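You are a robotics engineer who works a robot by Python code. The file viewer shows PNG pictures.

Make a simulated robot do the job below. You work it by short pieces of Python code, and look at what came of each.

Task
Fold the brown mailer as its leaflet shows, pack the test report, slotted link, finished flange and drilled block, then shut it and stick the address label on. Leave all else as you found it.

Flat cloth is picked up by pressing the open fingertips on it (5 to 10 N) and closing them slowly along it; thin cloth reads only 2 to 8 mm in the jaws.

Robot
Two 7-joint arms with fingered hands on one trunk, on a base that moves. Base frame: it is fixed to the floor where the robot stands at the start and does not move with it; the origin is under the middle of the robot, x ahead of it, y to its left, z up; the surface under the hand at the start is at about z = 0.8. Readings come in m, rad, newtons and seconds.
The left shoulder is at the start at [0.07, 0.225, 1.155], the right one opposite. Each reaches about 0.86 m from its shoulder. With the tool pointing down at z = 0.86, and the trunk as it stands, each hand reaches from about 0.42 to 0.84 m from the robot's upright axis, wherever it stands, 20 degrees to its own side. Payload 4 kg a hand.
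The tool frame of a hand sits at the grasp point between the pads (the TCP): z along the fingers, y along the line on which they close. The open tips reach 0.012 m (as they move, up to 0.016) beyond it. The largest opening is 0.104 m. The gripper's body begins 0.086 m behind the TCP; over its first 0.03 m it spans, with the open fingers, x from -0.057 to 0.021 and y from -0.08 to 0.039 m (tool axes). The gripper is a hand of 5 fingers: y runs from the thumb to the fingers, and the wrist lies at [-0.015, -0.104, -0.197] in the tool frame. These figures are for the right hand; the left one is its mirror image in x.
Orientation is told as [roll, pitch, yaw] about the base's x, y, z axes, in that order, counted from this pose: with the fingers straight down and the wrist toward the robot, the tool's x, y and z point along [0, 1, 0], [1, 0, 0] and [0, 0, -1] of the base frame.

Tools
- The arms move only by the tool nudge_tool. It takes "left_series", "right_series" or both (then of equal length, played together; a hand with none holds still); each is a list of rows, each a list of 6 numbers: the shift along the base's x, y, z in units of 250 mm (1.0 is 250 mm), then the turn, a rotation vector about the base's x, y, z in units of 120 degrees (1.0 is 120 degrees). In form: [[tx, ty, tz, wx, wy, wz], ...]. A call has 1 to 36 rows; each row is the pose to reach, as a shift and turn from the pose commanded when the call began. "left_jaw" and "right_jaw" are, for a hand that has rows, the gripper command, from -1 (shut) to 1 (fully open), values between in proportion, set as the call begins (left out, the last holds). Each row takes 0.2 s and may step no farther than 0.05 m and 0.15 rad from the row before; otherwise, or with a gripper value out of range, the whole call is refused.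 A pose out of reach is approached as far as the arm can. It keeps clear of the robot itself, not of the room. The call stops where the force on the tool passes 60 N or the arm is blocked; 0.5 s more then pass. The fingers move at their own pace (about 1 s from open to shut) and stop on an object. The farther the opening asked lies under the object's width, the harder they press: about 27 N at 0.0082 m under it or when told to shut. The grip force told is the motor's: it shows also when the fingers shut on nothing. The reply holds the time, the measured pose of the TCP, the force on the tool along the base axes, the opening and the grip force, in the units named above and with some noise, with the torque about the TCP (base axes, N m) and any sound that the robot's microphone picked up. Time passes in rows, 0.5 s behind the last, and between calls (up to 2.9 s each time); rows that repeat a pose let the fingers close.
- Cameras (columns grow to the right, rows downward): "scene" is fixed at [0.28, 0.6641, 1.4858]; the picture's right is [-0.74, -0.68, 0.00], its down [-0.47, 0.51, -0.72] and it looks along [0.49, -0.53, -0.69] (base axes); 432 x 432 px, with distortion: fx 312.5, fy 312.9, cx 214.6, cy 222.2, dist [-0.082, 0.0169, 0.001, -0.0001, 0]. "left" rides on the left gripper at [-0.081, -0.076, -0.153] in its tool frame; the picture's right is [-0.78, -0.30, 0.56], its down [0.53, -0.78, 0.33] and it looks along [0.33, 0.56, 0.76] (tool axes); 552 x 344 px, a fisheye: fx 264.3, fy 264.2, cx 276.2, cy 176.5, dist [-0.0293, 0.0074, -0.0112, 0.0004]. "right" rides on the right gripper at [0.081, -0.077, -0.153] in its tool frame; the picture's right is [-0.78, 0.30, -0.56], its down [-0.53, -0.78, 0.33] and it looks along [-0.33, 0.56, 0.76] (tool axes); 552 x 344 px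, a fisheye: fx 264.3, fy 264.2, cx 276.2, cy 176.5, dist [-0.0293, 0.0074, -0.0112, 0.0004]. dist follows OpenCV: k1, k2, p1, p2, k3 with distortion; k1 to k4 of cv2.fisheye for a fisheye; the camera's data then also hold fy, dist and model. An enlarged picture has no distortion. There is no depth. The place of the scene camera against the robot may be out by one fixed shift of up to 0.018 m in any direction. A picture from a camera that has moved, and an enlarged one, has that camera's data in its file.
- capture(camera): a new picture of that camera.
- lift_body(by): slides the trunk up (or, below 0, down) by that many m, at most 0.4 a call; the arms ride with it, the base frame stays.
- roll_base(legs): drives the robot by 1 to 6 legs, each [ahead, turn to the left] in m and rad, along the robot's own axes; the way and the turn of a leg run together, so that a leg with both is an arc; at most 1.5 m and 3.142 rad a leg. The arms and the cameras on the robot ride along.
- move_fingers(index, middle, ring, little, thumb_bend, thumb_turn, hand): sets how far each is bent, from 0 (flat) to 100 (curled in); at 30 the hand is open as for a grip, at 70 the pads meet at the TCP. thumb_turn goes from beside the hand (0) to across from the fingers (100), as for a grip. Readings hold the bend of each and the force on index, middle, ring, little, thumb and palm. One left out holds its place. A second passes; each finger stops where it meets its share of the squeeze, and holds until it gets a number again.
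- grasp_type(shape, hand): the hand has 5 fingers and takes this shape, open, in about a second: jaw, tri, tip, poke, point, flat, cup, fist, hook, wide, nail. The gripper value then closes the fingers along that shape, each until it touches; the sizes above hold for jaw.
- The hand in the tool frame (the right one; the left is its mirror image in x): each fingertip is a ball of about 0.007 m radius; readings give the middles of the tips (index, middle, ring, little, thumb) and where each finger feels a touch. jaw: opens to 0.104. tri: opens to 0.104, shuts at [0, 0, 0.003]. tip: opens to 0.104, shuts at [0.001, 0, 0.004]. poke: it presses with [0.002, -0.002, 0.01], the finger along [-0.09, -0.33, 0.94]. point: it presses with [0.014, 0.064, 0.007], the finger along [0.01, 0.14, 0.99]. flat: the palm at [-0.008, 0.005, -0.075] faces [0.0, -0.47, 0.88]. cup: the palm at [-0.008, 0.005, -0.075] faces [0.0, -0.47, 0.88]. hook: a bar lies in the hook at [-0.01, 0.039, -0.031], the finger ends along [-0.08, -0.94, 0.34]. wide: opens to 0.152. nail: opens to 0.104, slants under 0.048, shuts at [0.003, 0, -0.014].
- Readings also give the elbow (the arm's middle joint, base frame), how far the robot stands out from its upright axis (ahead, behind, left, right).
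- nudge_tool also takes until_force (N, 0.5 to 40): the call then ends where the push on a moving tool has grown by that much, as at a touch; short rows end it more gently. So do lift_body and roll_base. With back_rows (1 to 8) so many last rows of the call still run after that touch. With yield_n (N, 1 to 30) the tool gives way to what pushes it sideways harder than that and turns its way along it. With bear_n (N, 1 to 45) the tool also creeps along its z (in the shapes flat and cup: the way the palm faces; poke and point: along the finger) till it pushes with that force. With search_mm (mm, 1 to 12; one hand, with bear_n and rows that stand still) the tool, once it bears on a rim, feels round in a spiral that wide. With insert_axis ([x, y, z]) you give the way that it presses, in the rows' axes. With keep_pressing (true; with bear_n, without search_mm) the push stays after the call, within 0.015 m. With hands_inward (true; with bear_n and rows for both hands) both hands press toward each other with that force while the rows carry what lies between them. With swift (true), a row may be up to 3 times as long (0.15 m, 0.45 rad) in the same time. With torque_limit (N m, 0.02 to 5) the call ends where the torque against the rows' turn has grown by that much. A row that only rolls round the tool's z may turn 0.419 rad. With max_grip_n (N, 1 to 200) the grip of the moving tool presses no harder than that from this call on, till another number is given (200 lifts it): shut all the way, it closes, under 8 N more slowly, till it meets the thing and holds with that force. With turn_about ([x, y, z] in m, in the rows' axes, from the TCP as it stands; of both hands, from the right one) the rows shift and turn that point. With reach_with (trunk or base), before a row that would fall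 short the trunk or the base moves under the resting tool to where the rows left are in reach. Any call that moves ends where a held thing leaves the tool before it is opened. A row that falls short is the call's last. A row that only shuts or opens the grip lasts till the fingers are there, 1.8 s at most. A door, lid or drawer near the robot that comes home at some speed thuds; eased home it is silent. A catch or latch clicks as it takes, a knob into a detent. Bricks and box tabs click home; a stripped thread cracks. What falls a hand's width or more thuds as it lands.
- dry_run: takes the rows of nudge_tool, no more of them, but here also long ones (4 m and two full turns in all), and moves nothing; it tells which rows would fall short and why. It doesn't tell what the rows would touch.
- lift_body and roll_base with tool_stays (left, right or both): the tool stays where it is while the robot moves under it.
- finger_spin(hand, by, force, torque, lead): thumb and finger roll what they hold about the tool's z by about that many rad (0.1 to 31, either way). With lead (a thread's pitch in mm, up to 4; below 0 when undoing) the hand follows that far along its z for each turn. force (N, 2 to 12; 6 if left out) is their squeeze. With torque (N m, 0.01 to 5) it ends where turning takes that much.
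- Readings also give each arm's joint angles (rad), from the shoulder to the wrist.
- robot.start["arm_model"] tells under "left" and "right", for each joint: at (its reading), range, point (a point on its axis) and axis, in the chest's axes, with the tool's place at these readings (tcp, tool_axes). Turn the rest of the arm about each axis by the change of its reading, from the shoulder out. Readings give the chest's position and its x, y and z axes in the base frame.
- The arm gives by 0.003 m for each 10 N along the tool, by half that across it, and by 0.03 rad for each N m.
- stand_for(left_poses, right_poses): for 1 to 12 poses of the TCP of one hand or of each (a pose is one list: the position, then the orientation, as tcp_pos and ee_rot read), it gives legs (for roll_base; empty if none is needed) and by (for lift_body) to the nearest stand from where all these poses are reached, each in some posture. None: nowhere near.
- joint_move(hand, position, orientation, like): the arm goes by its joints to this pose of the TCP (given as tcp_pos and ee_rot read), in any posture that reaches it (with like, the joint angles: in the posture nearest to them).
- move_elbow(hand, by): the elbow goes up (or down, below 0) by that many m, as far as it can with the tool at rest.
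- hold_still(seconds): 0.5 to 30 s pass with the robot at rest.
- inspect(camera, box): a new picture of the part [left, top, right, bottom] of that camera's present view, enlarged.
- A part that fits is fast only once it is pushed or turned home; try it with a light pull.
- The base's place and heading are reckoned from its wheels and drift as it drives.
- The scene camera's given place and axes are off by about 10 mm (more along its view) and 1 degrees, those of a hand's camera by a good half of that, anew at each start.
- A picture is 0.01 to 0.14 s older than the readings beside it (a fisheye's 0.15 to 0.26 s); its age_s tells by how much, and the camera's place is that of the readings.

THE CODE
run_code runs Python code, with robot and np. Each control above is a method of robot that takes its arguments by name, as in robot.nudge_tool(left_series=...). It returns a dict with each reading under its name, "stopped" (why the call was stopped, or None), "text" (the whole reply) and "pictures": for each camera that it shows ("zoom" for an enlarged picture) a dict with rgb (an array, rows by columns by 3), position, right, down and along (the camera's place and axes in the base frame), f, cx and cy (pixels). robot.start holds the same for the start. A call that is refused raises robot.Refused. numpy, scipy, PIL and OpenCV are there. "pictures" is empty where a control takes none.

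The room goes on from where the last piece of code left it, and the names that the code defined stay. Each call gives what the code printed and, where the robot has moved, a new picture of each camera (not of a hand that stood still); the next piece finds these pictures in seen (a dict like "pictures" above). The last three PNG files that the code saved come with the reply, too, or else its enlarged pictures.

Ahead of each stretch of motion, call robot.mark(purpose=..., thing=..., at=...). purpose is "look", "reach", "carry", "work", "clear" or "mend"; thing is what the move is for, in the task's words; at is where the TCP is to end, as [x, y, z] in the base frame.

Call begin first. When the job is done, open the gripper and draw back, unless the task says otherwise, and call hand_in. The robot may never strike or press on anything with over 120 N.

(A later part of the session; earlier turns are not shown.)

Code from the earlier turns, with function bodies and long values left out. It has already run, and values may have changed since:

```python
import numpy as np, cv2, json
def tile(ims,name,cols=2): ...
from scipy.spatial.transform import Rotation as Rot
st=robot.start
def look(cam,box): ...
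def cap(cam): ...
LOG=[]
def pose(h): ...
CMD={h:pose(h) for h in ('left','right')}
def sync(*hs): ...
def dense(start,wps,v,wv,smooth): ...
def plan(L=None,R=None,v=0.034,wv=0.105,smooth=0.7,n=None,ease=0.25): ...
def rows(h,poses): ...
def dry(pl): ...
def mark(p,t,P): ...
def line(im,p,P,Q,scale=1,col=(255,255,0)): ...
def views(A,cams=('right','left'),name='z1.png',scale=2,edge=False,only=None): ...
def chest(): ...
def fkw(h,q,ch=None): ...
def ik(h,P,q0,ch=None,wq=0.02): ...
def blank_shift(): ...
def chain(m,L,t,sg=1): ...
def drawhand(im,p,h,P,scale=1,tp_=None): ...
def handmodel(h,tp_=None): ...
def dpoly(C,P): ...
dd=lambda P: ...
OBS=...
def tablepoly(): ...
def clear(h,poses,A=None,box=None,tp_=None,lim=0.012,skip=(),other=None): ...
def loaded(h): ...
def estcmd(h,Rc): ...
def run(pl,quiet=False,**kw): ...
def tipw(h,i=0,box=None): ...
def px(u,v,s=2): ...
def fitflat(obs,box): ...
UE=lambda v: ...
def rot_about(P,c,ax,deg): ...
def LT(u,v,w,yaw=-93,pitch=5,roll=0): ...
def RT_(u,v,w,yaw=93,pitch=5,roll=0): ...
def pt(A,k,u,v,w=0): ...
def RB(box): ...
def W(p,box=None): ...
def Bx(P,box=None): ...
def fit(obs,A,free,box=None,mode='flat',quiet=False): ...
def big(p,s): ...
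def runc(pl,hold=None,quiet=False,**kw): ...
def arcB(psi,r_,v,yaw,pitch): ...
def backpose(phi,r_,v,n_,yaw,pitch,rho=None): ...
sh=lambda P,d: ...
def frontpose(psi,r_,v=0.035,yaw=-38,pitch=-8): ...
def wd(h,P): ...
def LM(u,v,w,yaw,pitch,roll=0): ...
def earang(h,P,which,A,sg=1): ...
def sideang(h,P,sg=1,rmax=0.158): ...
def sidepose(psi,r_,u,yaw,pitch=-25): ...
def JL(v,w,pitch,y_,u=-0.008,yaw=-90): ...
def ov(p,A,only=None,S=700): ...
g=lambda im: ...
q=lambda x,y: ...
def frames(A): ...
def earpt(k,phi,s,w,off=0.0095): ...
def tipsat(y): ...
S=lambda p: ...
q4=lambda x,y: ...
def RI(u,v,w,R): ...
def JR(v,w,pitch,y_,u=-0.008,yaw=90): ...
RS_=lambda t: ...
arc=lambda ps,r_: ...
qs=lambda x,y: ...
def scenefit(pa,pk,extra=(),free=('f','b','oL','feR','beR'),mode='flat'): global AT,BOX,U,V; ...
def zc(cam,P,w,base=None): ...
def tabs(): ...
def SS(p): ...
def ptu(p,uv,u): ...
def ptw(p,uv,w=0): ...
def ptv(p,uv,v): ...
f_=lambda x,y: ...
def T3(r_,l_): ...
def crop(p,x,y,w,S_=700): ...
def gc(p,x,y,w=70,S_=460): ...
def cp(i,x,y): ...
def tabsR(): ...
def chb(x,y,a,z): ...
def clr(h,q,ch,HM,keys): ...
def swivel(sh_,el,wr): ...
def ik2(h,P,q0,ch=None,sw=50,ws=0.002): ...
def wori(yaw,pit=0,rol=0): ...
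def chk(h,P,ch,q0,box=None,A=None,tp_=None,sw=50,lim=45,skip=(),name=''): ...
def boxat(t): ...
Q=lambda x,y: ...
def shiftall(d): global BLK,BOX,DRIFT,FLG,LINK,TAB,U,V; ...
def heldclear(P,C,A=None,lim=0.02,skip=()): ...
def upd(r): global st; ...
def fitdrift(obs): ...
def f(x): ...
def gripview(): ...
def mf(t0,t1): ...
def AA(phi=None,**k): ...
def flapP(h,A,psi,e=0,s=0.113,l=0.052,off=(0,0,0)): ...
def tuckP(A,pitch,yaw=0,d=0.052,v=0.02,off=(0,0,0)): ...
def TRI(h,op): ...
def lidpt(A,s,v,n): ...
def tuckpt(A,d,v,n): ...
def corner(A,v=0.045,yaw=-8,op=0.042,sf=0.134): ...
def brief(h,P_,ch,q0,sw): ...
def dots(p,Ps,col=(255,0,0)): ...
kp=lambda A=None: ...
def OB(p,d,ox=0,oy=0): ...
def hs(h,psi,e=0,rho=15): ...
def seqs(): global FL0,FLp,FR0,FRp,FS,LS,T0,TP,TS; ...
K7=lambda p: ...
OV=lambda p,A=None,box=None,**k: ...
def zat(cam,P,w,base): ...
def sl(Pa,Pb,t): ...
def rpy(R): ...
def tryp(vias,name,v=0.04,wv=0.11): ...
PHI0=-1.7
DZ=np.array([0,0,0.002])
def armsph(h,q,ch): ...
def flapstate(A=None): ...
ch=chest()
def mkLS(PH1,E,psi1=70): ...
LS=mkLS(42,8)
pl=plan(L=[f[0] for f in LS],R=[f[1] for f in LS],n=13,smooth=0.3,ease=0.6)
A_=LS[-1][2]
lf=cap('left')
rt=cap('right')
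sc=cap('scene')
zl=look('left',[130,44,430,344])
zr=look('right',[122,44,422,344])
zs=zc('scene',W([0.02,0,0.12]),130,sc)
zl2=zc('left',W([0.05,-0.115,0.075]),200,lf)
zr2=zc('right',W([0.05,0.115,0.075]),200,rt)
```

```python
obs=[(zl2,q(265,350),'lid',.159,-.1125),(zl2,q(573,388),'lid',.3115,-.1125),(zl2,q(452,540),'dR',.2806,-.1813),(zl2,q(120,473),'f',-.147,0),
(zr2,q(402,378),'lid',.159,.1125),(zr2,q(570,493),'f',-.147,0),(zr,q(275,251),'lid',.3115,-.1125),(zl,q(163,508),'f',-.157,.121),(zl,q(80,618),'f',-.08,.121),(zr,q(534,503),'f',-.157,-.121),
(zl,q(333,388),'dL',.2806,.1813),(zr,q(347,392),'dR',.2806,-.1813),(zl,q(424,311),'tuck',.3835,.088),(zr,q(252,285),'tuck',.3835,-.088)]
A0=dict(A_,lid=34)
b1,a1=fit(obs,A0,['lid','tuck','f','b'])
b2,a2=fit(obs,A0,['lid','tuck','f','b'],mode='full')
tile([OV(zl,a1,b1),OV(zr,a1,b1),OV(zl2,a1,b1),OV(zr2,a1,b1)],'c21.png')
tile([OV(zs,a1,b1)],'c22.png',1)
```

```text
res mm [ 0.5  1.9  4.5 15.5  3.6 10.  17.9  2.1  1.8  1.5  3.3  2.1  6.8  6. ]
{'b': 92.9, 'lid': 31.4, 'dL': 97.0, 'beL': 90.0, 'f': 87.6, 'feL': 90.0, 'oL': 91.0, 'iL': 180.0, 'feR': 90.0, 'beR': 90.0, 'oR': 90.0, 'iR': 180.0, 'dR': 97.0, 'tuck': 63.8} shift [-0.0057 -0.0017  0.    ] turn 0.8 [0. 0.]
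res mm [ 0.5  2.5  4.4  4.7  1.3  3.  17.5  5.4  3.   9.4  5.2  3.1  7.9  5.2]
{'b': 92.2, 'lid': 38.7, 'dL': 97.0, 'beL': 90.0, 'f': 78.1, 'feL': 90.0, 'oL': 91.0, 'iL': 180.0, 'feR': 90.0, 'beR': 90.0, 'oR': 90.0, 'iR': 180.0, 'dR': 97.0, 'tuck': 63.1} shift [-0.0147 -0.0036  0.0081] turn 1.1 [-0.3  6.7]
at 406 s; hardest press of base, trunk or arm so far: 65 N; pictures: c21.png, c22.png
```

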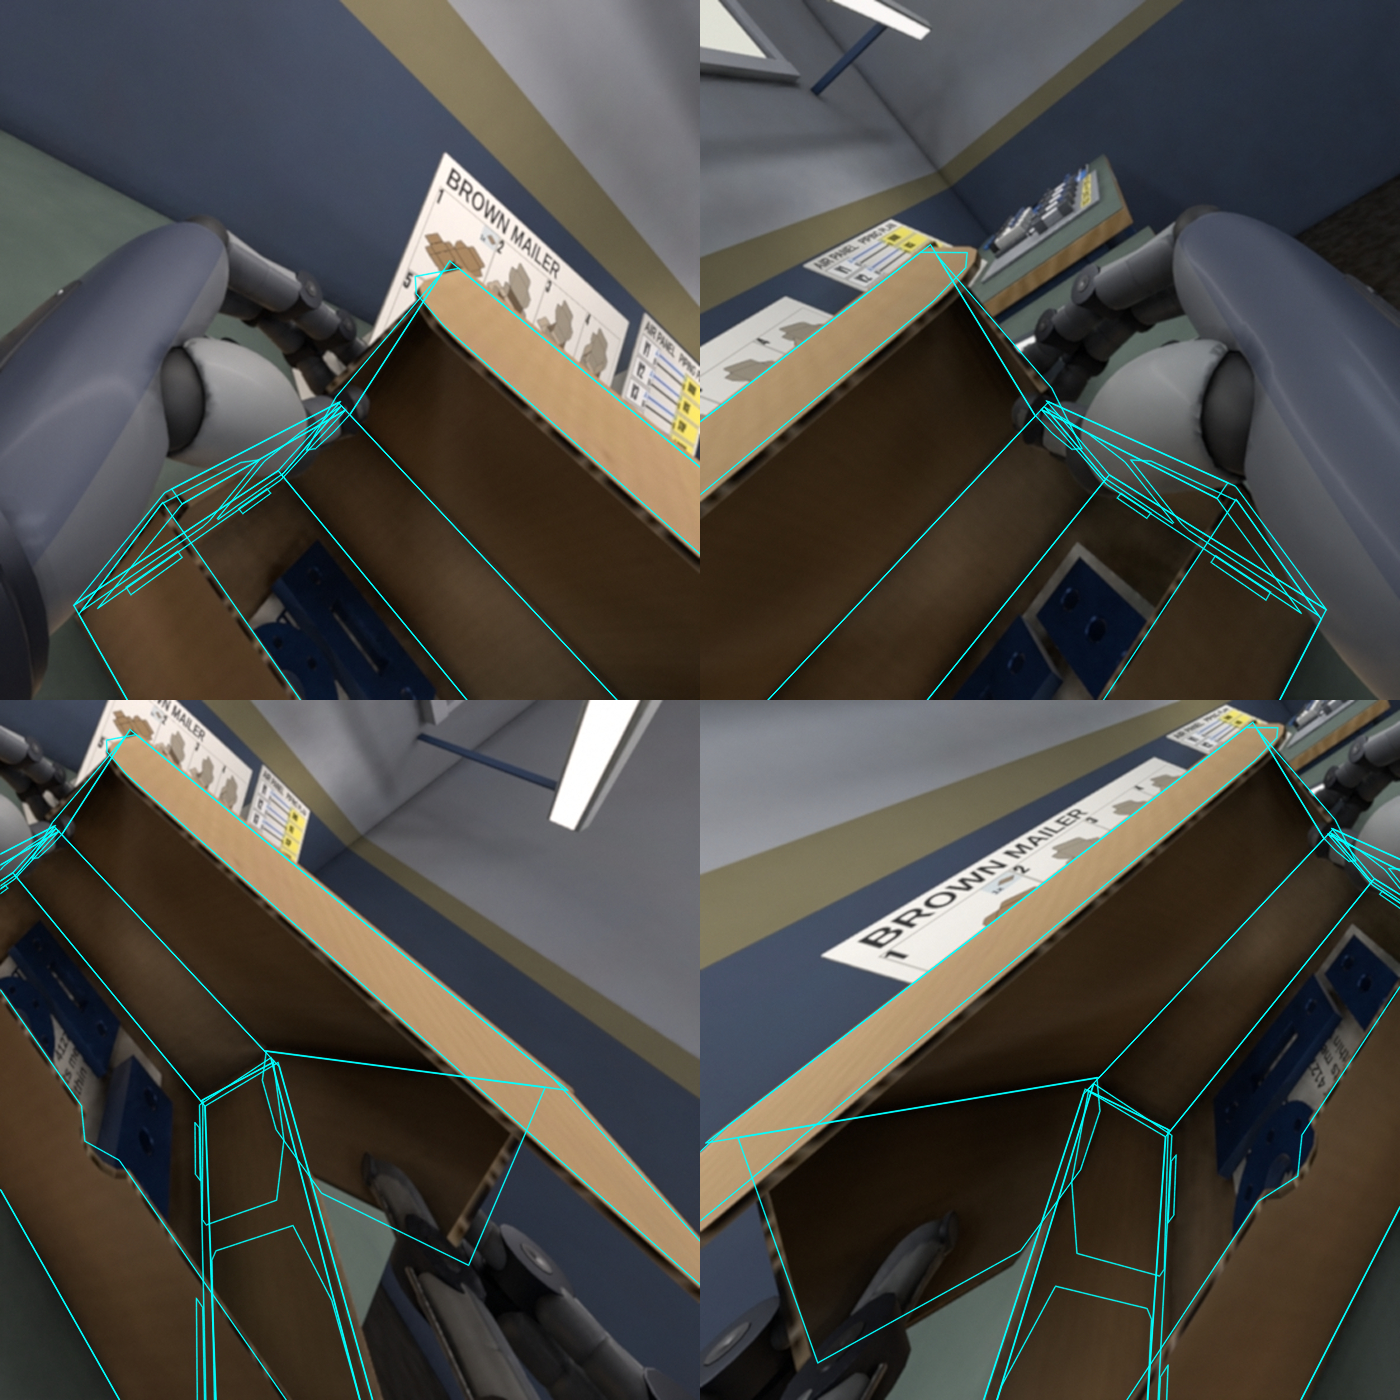

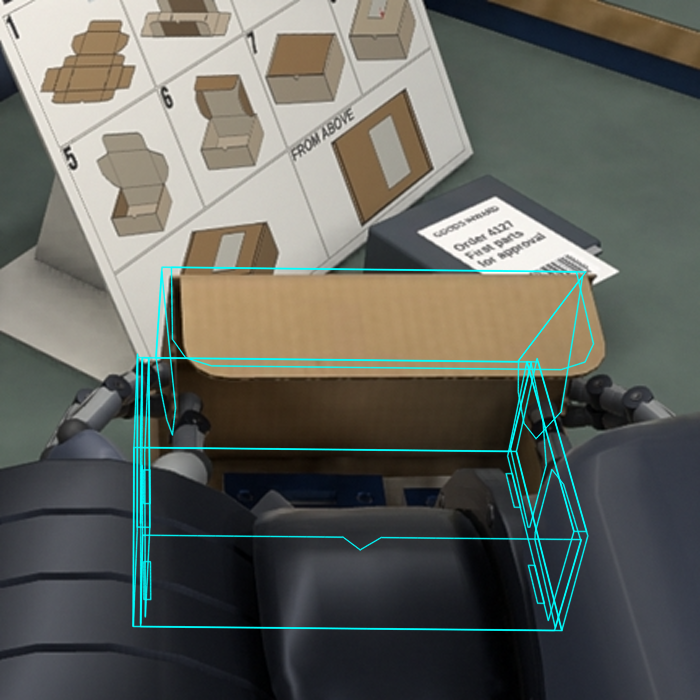

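```python
good=[o for i,o in enumerate(obs) if i not in (3,5,6)]
b1,a1=fit(good,A0,['lid','tuck','f','b']); BOX=b1; AT=a1; flapstate()
phi=lambda A:A['lid']+A['b']-90
print(phi(AT))
H_=W(pt(AT,'lid',0.157,0))+DZ; Vv=RB(BOX)[:,1]
def lower(h,deg,de):
    P=CMD[h]; p=rot_about(P,H_,-Vv,deg)[0]; R=Rot.from_rotvec(Vv*np.radians(de)).as_matrix()@P[1]; return (p,R)
L2,R2=lower('left',9,6),lower('right',9,6); A2=AA(phi(AT)+9)
print(Bx(CMD['left'][0]),Bx(L2[0]),Bx(R2[0]))
print(clear('left',[L2],A2,lim=0.03,skip=('dL',),other=[R2]),clear('right',[R2],A2,lim=0.03,skip=('dR',)))
print('now',clear('left',[pose('left')],AT,lim=0.03,skip=('dL',)))
dry(plan(L=[L2],R=[R2],n=4))
ch=chest(); qq=np.array(st['left_joint angles'])
qq=chk('left',L2,ch,qq,sw=15,lim=60)
for op in (0.042,0.046):
    P_,p_,d_=corner(A2,op=op); print('   corner',op,'pitch',p_,'d',round(d_,3),Bx(P_[0]).round(3),clear('left',[P_],A2,tp_=TRI('left',op),lim=0.015,other=[R2])); chk('left',P_,ch,qq,sw=25,lim=60)
```

```text
res mm [0.2 1.7 4.  3.8 2.5 2.3 1.  2.6 1.8 6.4 6.6]
{'b': 93.2, 'lid': 30.8, 'dL': 97.0, 'beL': 90.0, 'f': 87.2, 'feL': 90.0, 'oL': 91.0, 'iL': 180.0, 'feR': 90.0, 'beR': 90.0, 'oR': 90.0, 'iR': 180.0, 'dR': 97.0, 'tuck': 64.5} shift [-0.0055 -0.0012  0.    ] turn 0.8 [0. 0.]
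left box [-0.0289  0.1085  0.1341] s 0.1059 l 0.0547 ang 94.1 F [-0.5  4.6  4. ] el [0.4631, 0.5755, 0.9145]
right box [-0.0324 -0.1024  0.1318] s 0.106 l 0.0596 ang 99.7 F [ 0.6 -3.4  0.9] el [0.1304, 0.0867, 0.9384]
34.0251491323578
[-0.03014391  0.10903454  0.1304016 ] [-0.03690167  0.10903454  0.11321767] [-0.04002755 -0.10563856  0.11272258]
{'f': (np.float64(8.9), 'little2', 0), 'feL': (np.float64(9.5), 'little2', 0), 'oL': (np.float64(9.1), 'little2', 0), 'sL': (np.float64(11.4), 'little2', 0), 'iL': (np.float64(15.6), 'little2', 0)} {'f': (np.float64(8.5), 'little2', 0), 'feR': (np.float64(9.1), 'little2', 0), 'oR': (np.float64(8.5), 'little2', 0), 'sR': (np.float64(11.0), 'little2', 0), 'iR': (np.float64(14.6), 'little2', 0)}
now {'f': (np.float64(20.8), 'little2', 0), 'feL': (np.float64(21.7), 'little2', 0), 'oL': (np.float64(19.7), 'little2', 0), 'sL': (np.float64(20.2), 'little2', 0), 'iL': (np.float64(23.8), 'little2', 0)}
DRY every row is in reach
left fingertips at the last pose, as now bent (base frame): [[0.721, 0.124, 0.926], [0.718, 0.13, 0.908], [0.689, 0.195, 0.907], [0.689, 0.202, 0.897], [0.703, 0.123, 0.914]]
right fingertips at the last pose, as now bent (base frame): [[0.55, -0.018, 0.925], [0.547, -0.014, 0.907], [0.487, 0.025, 0.906], [0.479, 0.027, 0.895], [0.556, 0.001, 0.914]]
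 err 0.0 0.0 d 0.413 sw 15 el [0.46 0.58 0.91] [-0.12  0.23 -0.38  1.87 -1.19 -0.69  2.6 ] {'table': (39, 'upper')}
   corner 0.042 pitch 6.5 d 0.035 [-0.037  0.049  0.187] {'lid': (np.float64(-0.4), 'index3', 0), 'tuck': (np.float64(0.8), 'thumb3', 0)}
 err 0.0 0.0 d 0.416 sw 25 el [0.61 0.4  1.  ] [ 0.67  0.23 -0.43  1.86  0.35 -1.85  0.39] {}
   corner 0.046 pitch 5.0 d 0.039 [-0.04   0.049  0.187] {'lid': (np.float64(-0.4), 'index3', 0), 'tuck': (np.float64(1.0), 'thumb3', 0)}
 err 0.0 0.0 d 0.409 sw 25 el [0.61 0.41 0.99] [ 0.65  0.23 -0.43  1.89  0.34 -1.83  0.39] {}
at 406 s; hardest press of base, trunk or arm so far: 65 N; pictures: scene
```

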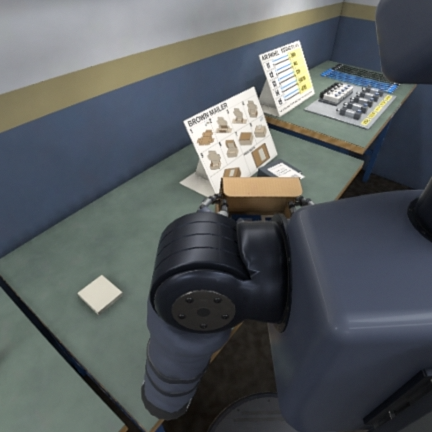

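```python
A2r=dict(A2,dL=88,dR=97)
CG0,p_,d_=corner(A2r,op=0.042); CGp=(CG0[0]-CG0[1][:,2]*0.022,CG0[1])
def lpath():
    w1=(W([-0.068,0.125,0.121]),L2[1]); w2=(W([-0.088,0.175,0.15]),sl(L2,CG0,0.15)); w3=(W([-0.075,0.165,0.215]),sl(L2,CG0,0.55)); w4=(W([-0.045,0.09,0.232]),sl(L2,CG0,0.95))
    return [w1,w2,w3,w4,CGp]
c0=CMD['left']; CMD['left']=L2; plL=plan(L=lpath(),v=0.028,wv=0.11); CMD['left']=c0
ch=chest(); qq=np.array(st['left_joint angles'])
for i,P in enumerate(plL['left']):
    print(i,Bx(P[0]).round(3),clear('left',[P],A2r,lim=0.02,tp_=TRI('left',0.042),other=[R2]))
for i,P in enumerate(plL['left'][::4]): qq=chk('left',P,ch,qq,A=A2r,sw=20,lim=40,tp_=TRI('left',0.042))
dry({'left':[L2]+plL['left']+[CG0],'right':[R2]*(len(plL['left'])+2)})
```

```text
0 [-0.054  0.119  0.118] {'dL': (np.float64(15.8), 'thumb3', 0)}
1 [-0.068  0.132  0.125] {'dL': (np.float64(12.6), 'thumb3', 0)}
2 [-0.077  0.149  0.135] {}
3 [-0.084  0.165  0.146] {}
4 [-0.086  0.172  0.156] {}
5 [-0.085  0.172  0.167] {}
6 [-0.082  0.171  0.178] {}
7 [-0.08   0.169  0.188] {}
8 [-0.078  0.167  0.2  ] {}
9 [-0.076  0.164  0.21 ] {}
10 [-0.072  0.157  0.216] {}
11 [-0.067  0.145  0.22 ] {}
12 [-0.062  0.132  0.222] {}
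13 [-0.057  0.12   0.225] {}
14 [-0.053  0.109  0.228] {}
15 [-0.048  0.097  0.229] {}
16 [-0.044  0.083  0.226] {}
17 [-0.039  0.066  0.218] {}
18 [-0.035  0.048  0.209] {'lid': (np.float64(16.3), 'index3', 0), 'tuck': (np.float64(16.9), 'index3', 0)}
 err 0.0 0.0 d 0.396 sw 20 el [0.47 0.6  0.92] [-0.16  0.31 -0.4   1.94 -1.15 -0.73  2.61] {'f': (25, 'little2'), 'tuck': (37, 'thumb1'), 'oL': (25, 'ring2'), 'sL': (27, 'ring2'), 'iL': (31, 'ring2'), 'dL': (16, 'thumb3')}
 err 0.0 0.0 d 0.322 sw 20 el [0.43 0.63 0.93] [-0.3   0.25  0.02  2.22 -0.17 -0.57  1.42] {}
 err 0.0 0.0 d 0.296 sw 20 el [0.51 0.58 0.92] [-0.02  0.31  0.11  2.31  0.34 -1.15  0.78] {}
 err 0.0 0.0 d 0.329 sw 20 el [0.59 0.49 0.96] [ 0.38  0.34 -0.07  2.19  0.41 -1.66  0.54] {'lid': (31, 'index3'), 'tuck': (33, 'index3'), 'dL': (36, 'index3')}
 err 0.0 0.0 d 0.391 sw 20 el [0.61 0.41 0.99] [ 0.66  0.23 -0.28  1.96  0.36 -1.92  0.35] {'lid': (27, 'middle3'), 'tuck': (27, 'middle3'), 'dL': (36, 'middle3')}
DRY every row is in reach
left fingertips at the last pose, as now bent (base frame): [[0.663, 0.077, 0.984], [0.675, 0.091, 0.987], [0.688, 0.1, 1.056], [0.698, 0.107, 1.06], [0.66, 0.098, 0.989]]
right fingertips at the last pose, as now bent (base frame): [[0.55, -0.018, 0.925], [0.547, -0.014, 0.907], [0.487, 0.025, 0.906], [0.479, 0.027, 0.895], [0.556, 0.001, 0.914]]
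at 406 s; hardest press of base, trunk or arm so far: 65 N; pictures: scene
```

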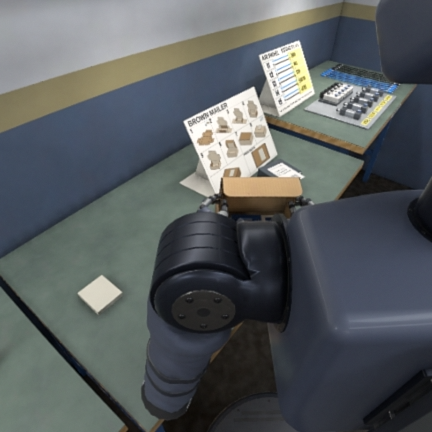

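```python
mark('work','lid of the mailer',R2[0])
runc(plan(L=[L2],R=[R2],n=4)); flapstate(A2)
lf=cap('left'); rt=cap('right'); sc=cap('scene'); zl=look('left',[130,44,430,344]); zr=look('right',[122,44,422,344])
zl2=zc('left',W([0.05,-0.115,0.075]),200,lf); zr2=zc('right',W([0.05,0.115,0.075]),200,rt)
tile([OV(zl,A2),OV(zr,A2),OV(zl2,A2),OV(zr2,A2)],'c23.png'); tile([SS(zl),SS(zr),SS(zl2),SS(zr2)],'c24.png')
```

```text
left off by [0.0005 0.0003 0.006 ] 0.015
NOTE ['hardest press of base, trunk or arm so far: 65 N', 'stops so far: 1']
t 407.6 stopped None
left [0.7132, 0.1294, 0.9208] [-76.9 -12.7  17. ] F [1.8, 5.1, 2.9] T [-0.13, -0.01, 0.14] ff [9.3, 2.1, 0.0, 0.0, 7.3, 0.0] op 0.0028 q [-0.124, 0.232, -0.377, 1.881, -1.199, -0.689, 2.604]
right [0.5467, -0.0077, 0.9162] [  76.3  -12.4 -116.9] F [-1.2, -2.6, 1.0] T [-0.01, -0.04, -0.14] ff [6.8, 3.1, 0.1, 0.0, 7.1, 0.0] op 0.0012 q [0.367, 0.227, -1.169, 1.66, 2.053, 1.459, -0.351]
left box [-0.0344  0.1065  0.1182] s 0.1053 l 0.0526 ang 96.6 F [-2.7  4.7  2.9] el [0.4563, 0.5821, 0.9132]
right box [-0.04   -0.1027  0.1146] s 0.1065 l 0.0596 ang 99.4 F [ 1.2 -2.6  1. ] el [0.1256, 0.0909, 0.9336]
at 408 s; hardest press of base, trunk or arm so far: 65 N; pictures: scene, right, left, c23.png, c24.png
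```

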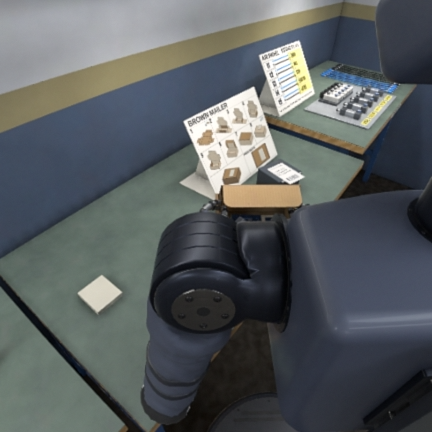

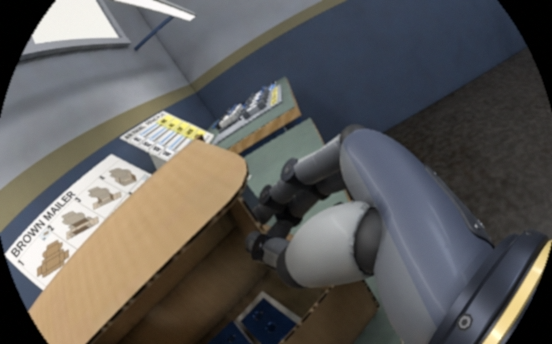

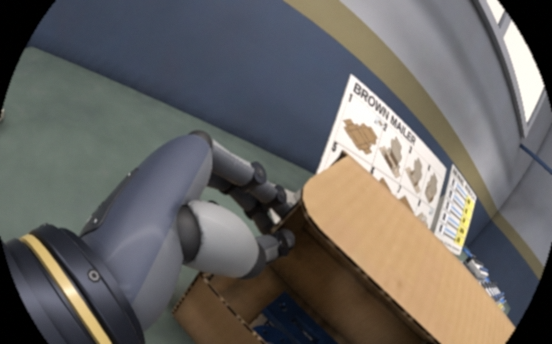

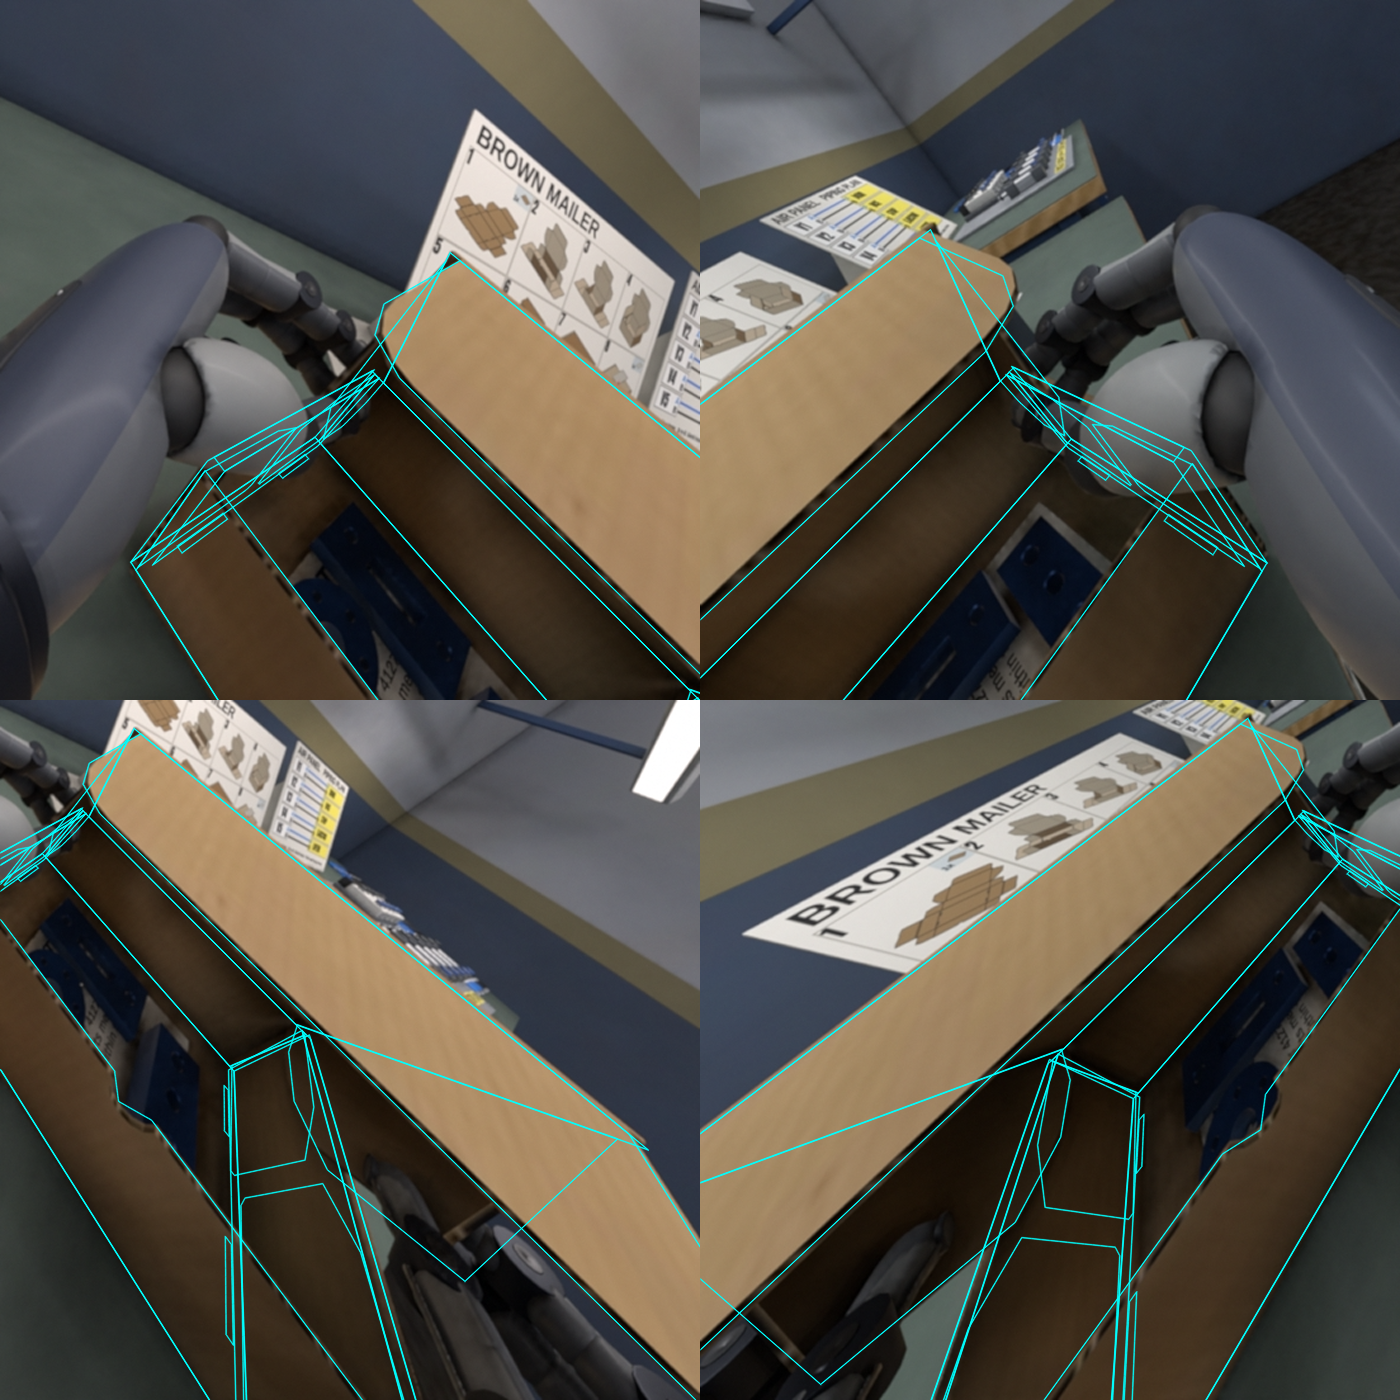

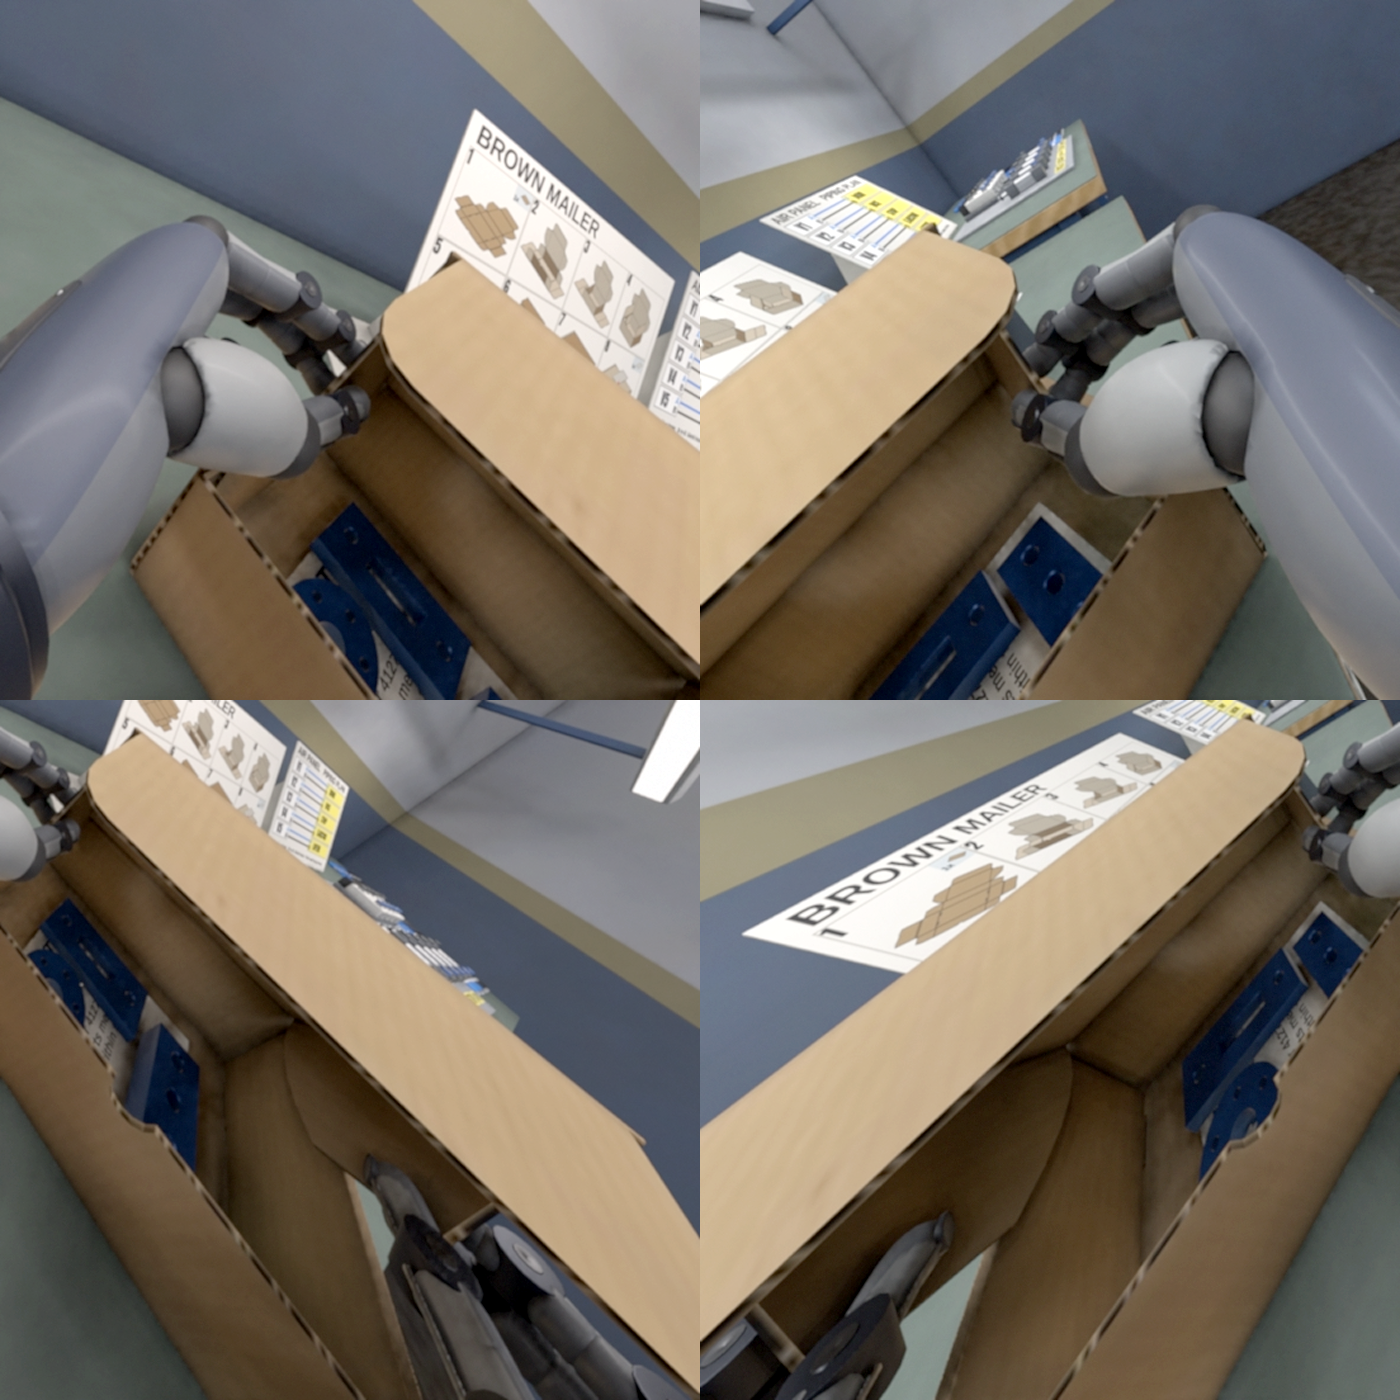

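```python
AT=dict(A2,dL=88,dR=95)
Lc=CMD['left']; l1=sh(Lc,Vv*0.004+[0,0,0.002])
def lpath():
    w1=(W([-0.066,0.123,0.122]),Lc[1]); w2=(W([-0.083,0.16,0.148]),sl(Lc,CG0,0.2)); w3=(W([-0.072,0.145,0.205]),sl(Lc,CG0,0.6)); w4=(W([-0.045,0.085,0.224]),sl(Lc,CG0,0.95))
    return [w1,w2,w3,w4,CGp]
CMD['left']=l1; plL=plan(L=lpath(),v=0.028,wv=0.115,ease=0.35); CMD['left']=Lc
Ls=[sh(Lc,Vv*0.002),l1]+plL['left']; R3=sh(CMD['right'],-Vv*0.003); Rs=[sh(CMD['right'],-Vv*0.0015)]+[R3]*(len(Ls)-1)
c=clear('left',Ls[3:],AT,lim=0.02,tp_=TRI('left',0.042),other=[R3]); print(len(Ls),c)
assert min(v[0] for v in c.values())>8
mark('reach','front tuck of the mailer lid',CG0[0])
runc({'left':Ls,'right':Rs},left_jaw=2*0.042/0.104-1); flapstate()
lf=cap('left'); rt=cap('right'); sc=cap('scene'); zl=zc('left',W([-0.04,0,0.13]),300,lf); zr=look('right',[122,44,422,344])
zr2=zc('right',W([0.0,0.115,0.12]),240,rt); zs=zc('scene',W([0.02,0,0.12]),130,sc)
tile([OV(zl),OV(zr),OV(zr2),OV(zs)],'c25.png'); tile([SS(zl),SS(zr),SS(zr2),SS(zs)],'c26.png')
```

```text
20 {'dL': (np.float64(12.7), 'thumb3', 0), 'lid': (np.float64(16.3), 'index3', 16), 'tuck': (np.float64(16.9), 'index3', 16)}
NOTE ['hardest press of base, trunk or arm so far: 65 N', 'stops so far: 1']
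t 412.1 stopped None
left [0.6676, 0.0878, 1.0125] [  0.    6.6 -57.2] F [-0.6, 0.8, 0.9] T [-0.04, 0.01, 0.06] ff [0.0, 0.1, 0.0, 0.1, 0.1, 0.1] op 0.0418 q [1.063, 0.588, -0.965, 1.854, 0.815, -1.613, 0.827]
right [0.5444, -0.0106, 0.9151] [  76.1  -12.3 -116.7] F [-2.5, -2.1, 0.5] T [0.05, -0.05, -0.13] ff [7.4, 2.5, 0.1, 0.1, 7.2, 0.0] op 0.0009 q [0.363, 0.236, -1.168, 1.662, 2.056, 1.452, -0.346]
left box [-0.0365  0.048   0.2078] s 0.1722 l 0.0649 ang -173.5 F [-1.   0.1  0.9] el [0.7147, 0.4417, 1.1091]
right box [-0.0393 -0.1064  0.113 ] s 0.1049 l 0.0597 ang 95.8 F [-0.1 -3.3  0.5] el [0.1221, 0.0921, 0.9373]
at 412 s; hardest press of base, trunk or arm so far: 65 N; pictures: scene, left, c25.png, c26.png
```

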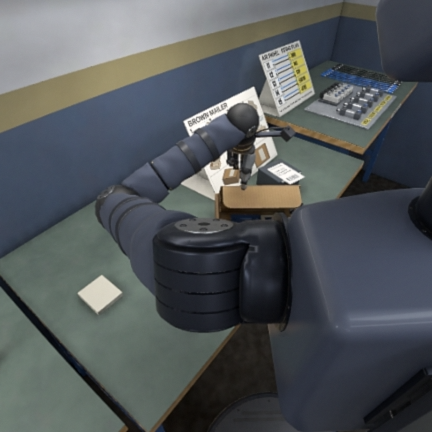

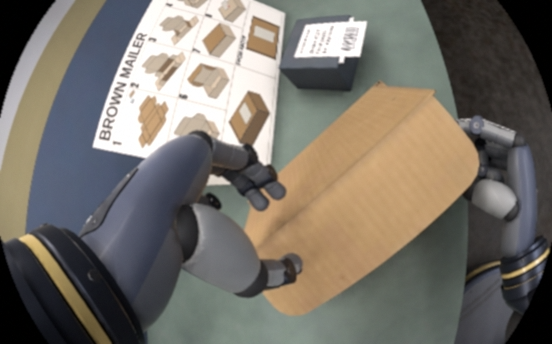

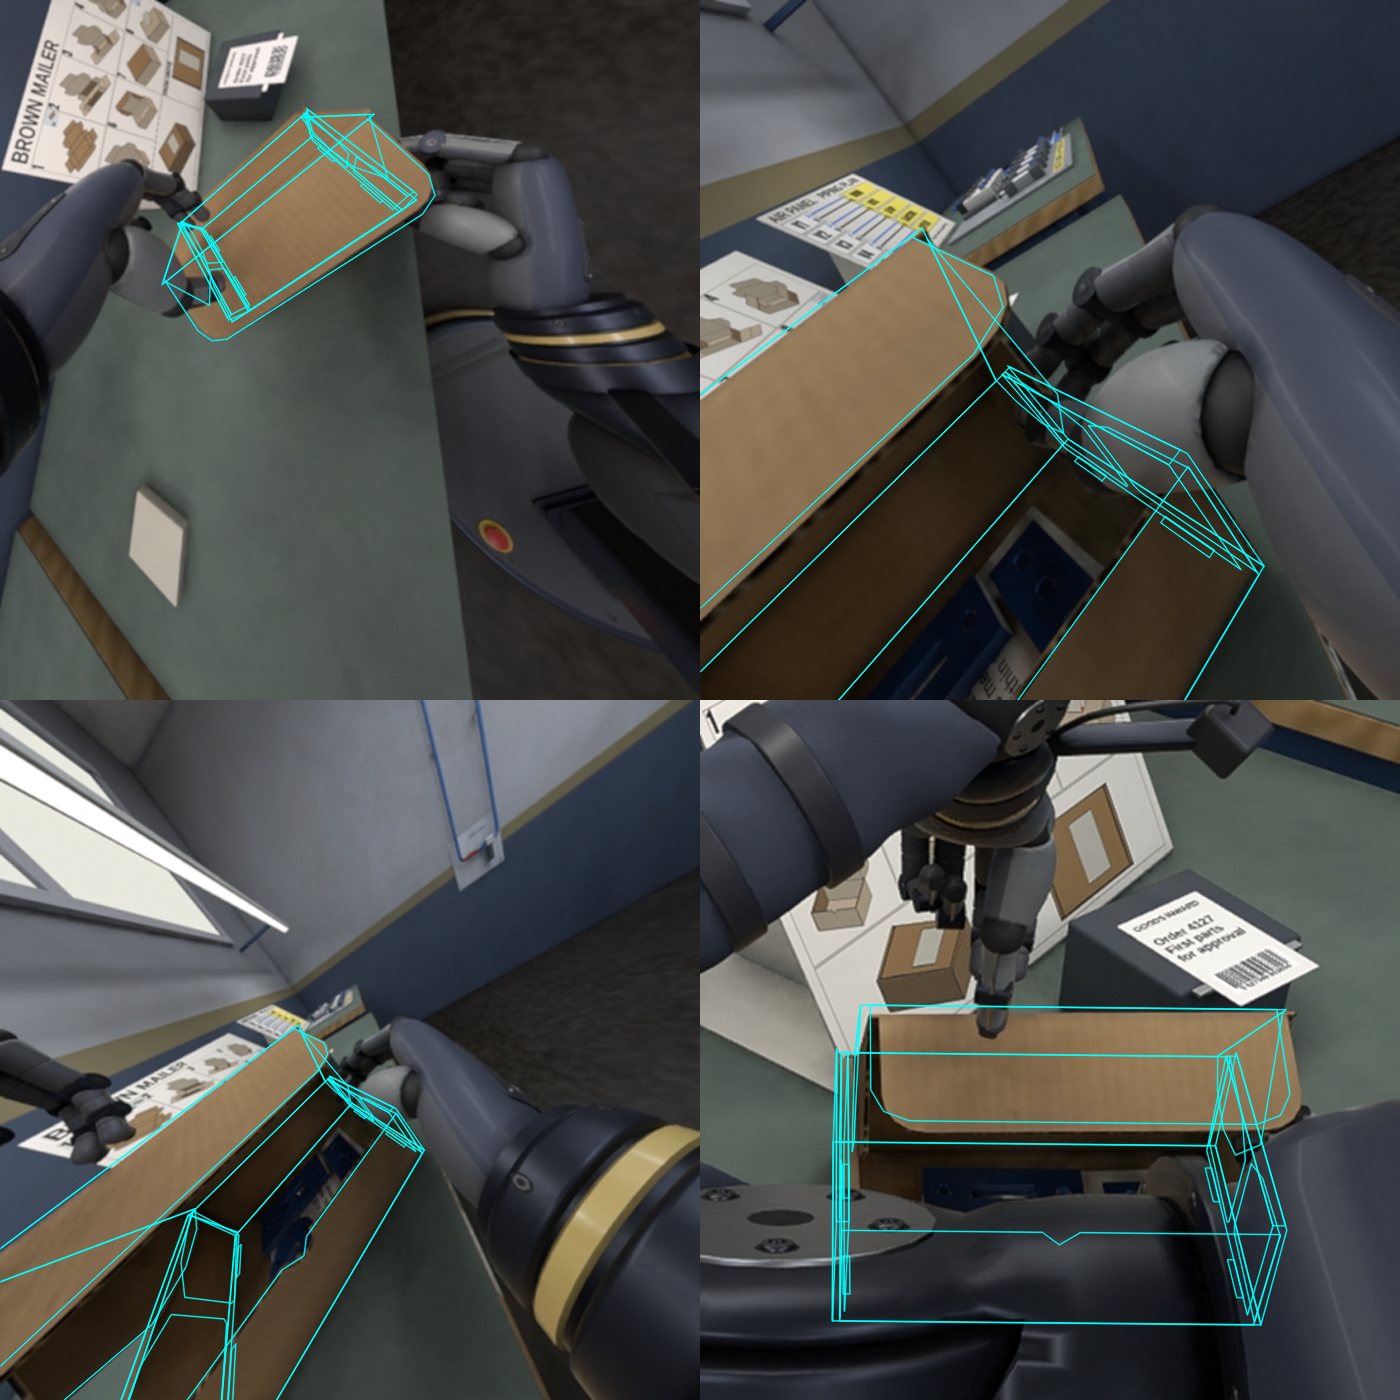

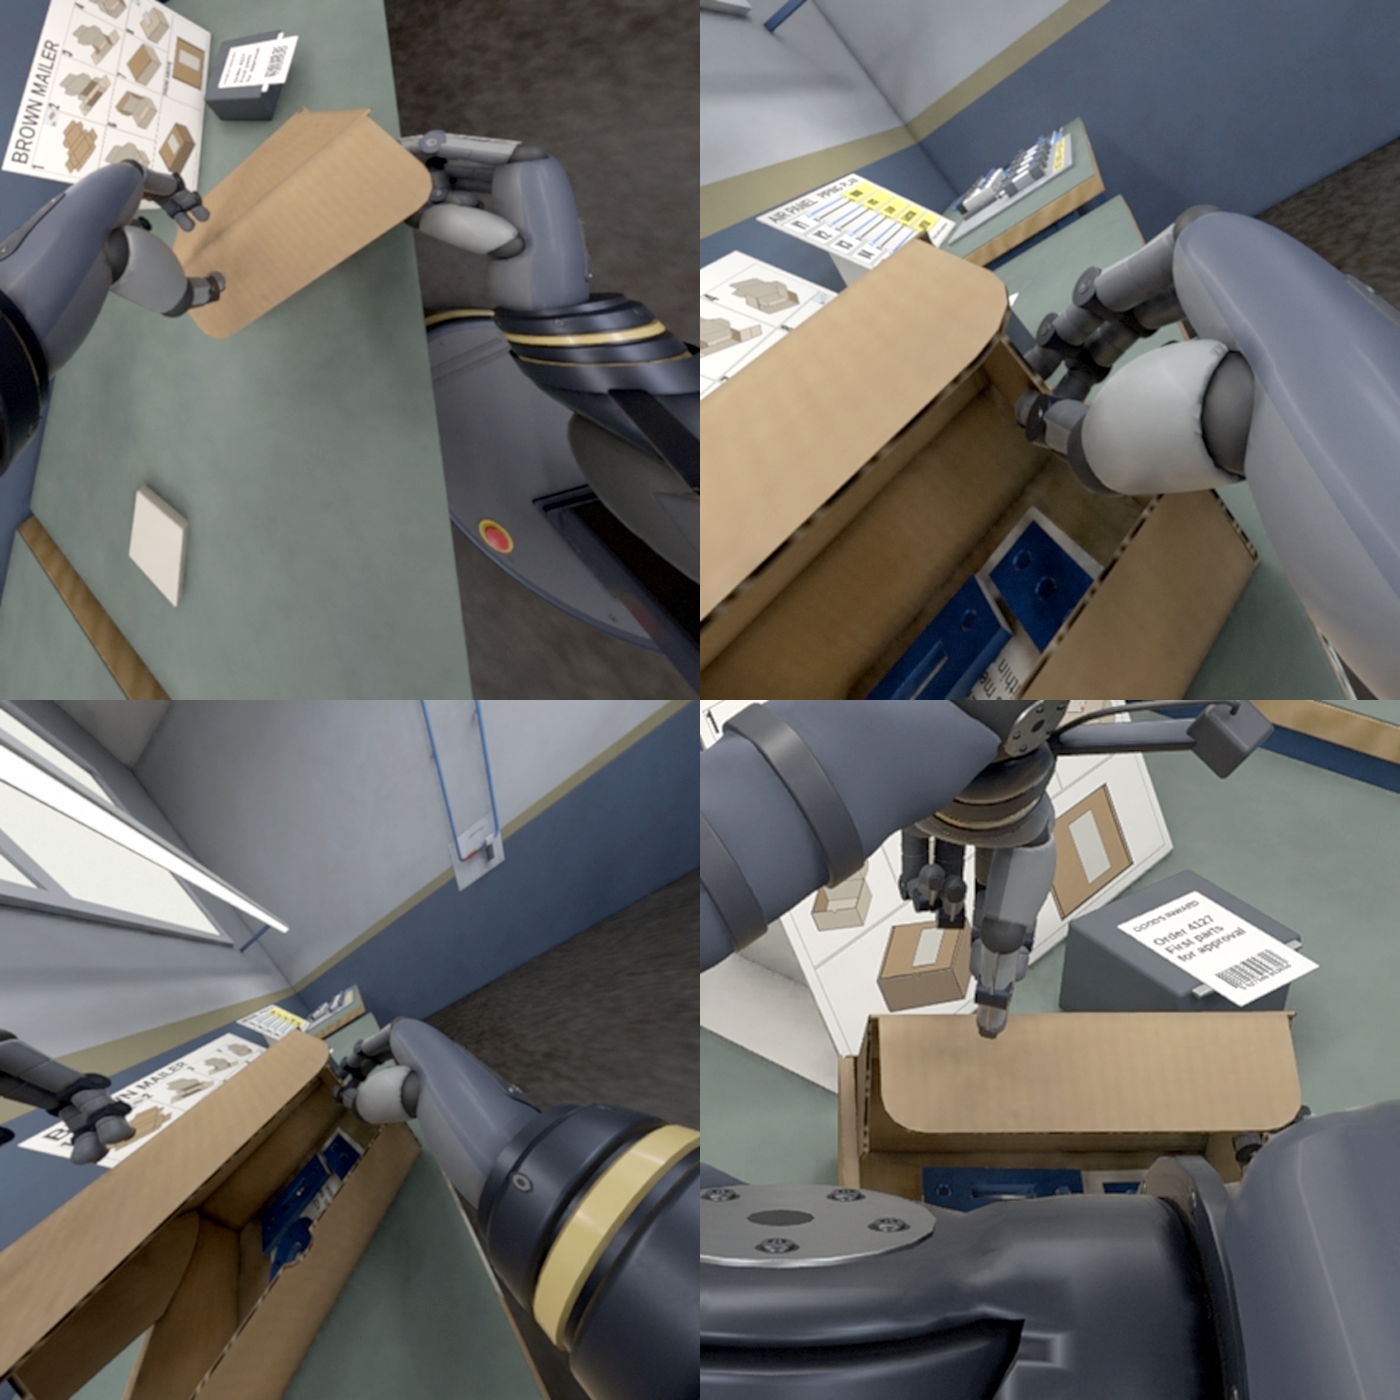

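```python
zlab=zc('left',np.array([0.70,-0.21,0.875]),100,lf); zslab=zc('scene',np.array([0.70,-0.21,0.875]),60,sc)
zt=zc('left',W(pt(AT,'tuck',0.33,-0.06)),170,lf)
tile([dots(zlab,OBS['label']),dots(zslab,OBS['label']),OV(zt,only=('lid','tuck')),SS(zt)],'c27.png')
def cg(ph,tk,op=0.042,sf=0.134):
    A=AA(ph,tuck=tk,dL=88,dR=88); return corner(A,op=op,sf=sf)+(A,)
R4=(W([-0.075,-0.225,0.125]),CMD['right'][1])
ch=chest(); qq=np.array(st['left_joint angles'])
for ph,tk in ((43,66),(45,80),(48,93),(52,104),(56,109),(62,108),(68,104)):
    P_,p_,d_,A=cg(ph,tk); print(ph,tk,p_,round(d_,3),Bx(P_[0]).round(3),'tip',pt(A,'tuck',0.3835,0).round(3),clear('left',[P_],A,tp_=TRI('left',0.042),lim=0.02,skip=('lid','tuck'),other=[R4]))
    qq=chk('left',P_,ch,qq,sw=40,lim=45,tp_=TRI('left',0.042))
print(pt(AT,'f',-0.157,0))
```

```text
43 66 5.5 0.035 [-0.037  0.049  0.187] tip [-0.098  0.     0.166] {}
 err 0.0 0.0 d 0.413 sw 40 el [0.66 0.43 1.03] [ 0.77  0.41 -0.63  1.87  0.53 -1.74  0.59] {}
45 80 -6.5 0.037 [-0.042  0.049  0.178] tip [-0.093  0.     0.145] {}
 err 0.0 0.0 d 0.373 sw 40 el [0.64 0.47 1.  ] [ 0.61  0.46 -0.62  2.03  0.36 -1.56  0.62] {}
48 93 -20.0 0.041 [-0.046  0.049  0.166] tip [-0.084  0.     0.124] {}
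 err 0.0 0.0 d 0.343 sw 40 el [0.62 0.52 0.98] [ 0.42  0.51 -0.62  2.14  0.12 -1.31  0.67] {}
52 104 -34.0 0.044 [-0.051  0.049  0.153] tip [-0.075  0.     0.106] {}
 err 0.0 0.0 d 0.337 sw 40 el [0.59 0.57 0.96] [ 0.23  0.55 -0.64  2.16 -0.21 -0.99  0.82] {}
56 109 -43.0 0.046 [-0.054  0.048  0.142] tip [-0.071  0.     0.094] {}
 err 0.0 0.0 d 0.348 sw 40 el [0.58 0.59 0.96] [ 0.12  0.56 -0.66  2.12 -0.52 -0.8   1.03] {}
62 108 -48.0 0.046 [-0.061  0.048  0.128] tip [-0.073  0.     0.079] {}
 err 0.0 0.0 d 0.361 sw 40 el [0.57 0.61 0.96] [ 0.06  0.57 -0.68  2.07 -0.77 -0.71  1.23] {}
68 104 -50.0 0.045 [-0.067  0.048  0.115] tip [-0.078  0.     0.063] {'f': (np.float64(7.5), 'thumb3', 0)}
 err 0.0 0.0 d 0.371 sw 40 el [0.56 0.61 0.95] [ 0.03  0.57 -0.69  2.03 -0.93 -0.67  1.36] {}
[-0.08380725  0.          0.07690582]
at 412 s; hardest press of base, trunk or arm so far: 65 N; pictures: c27.png
```

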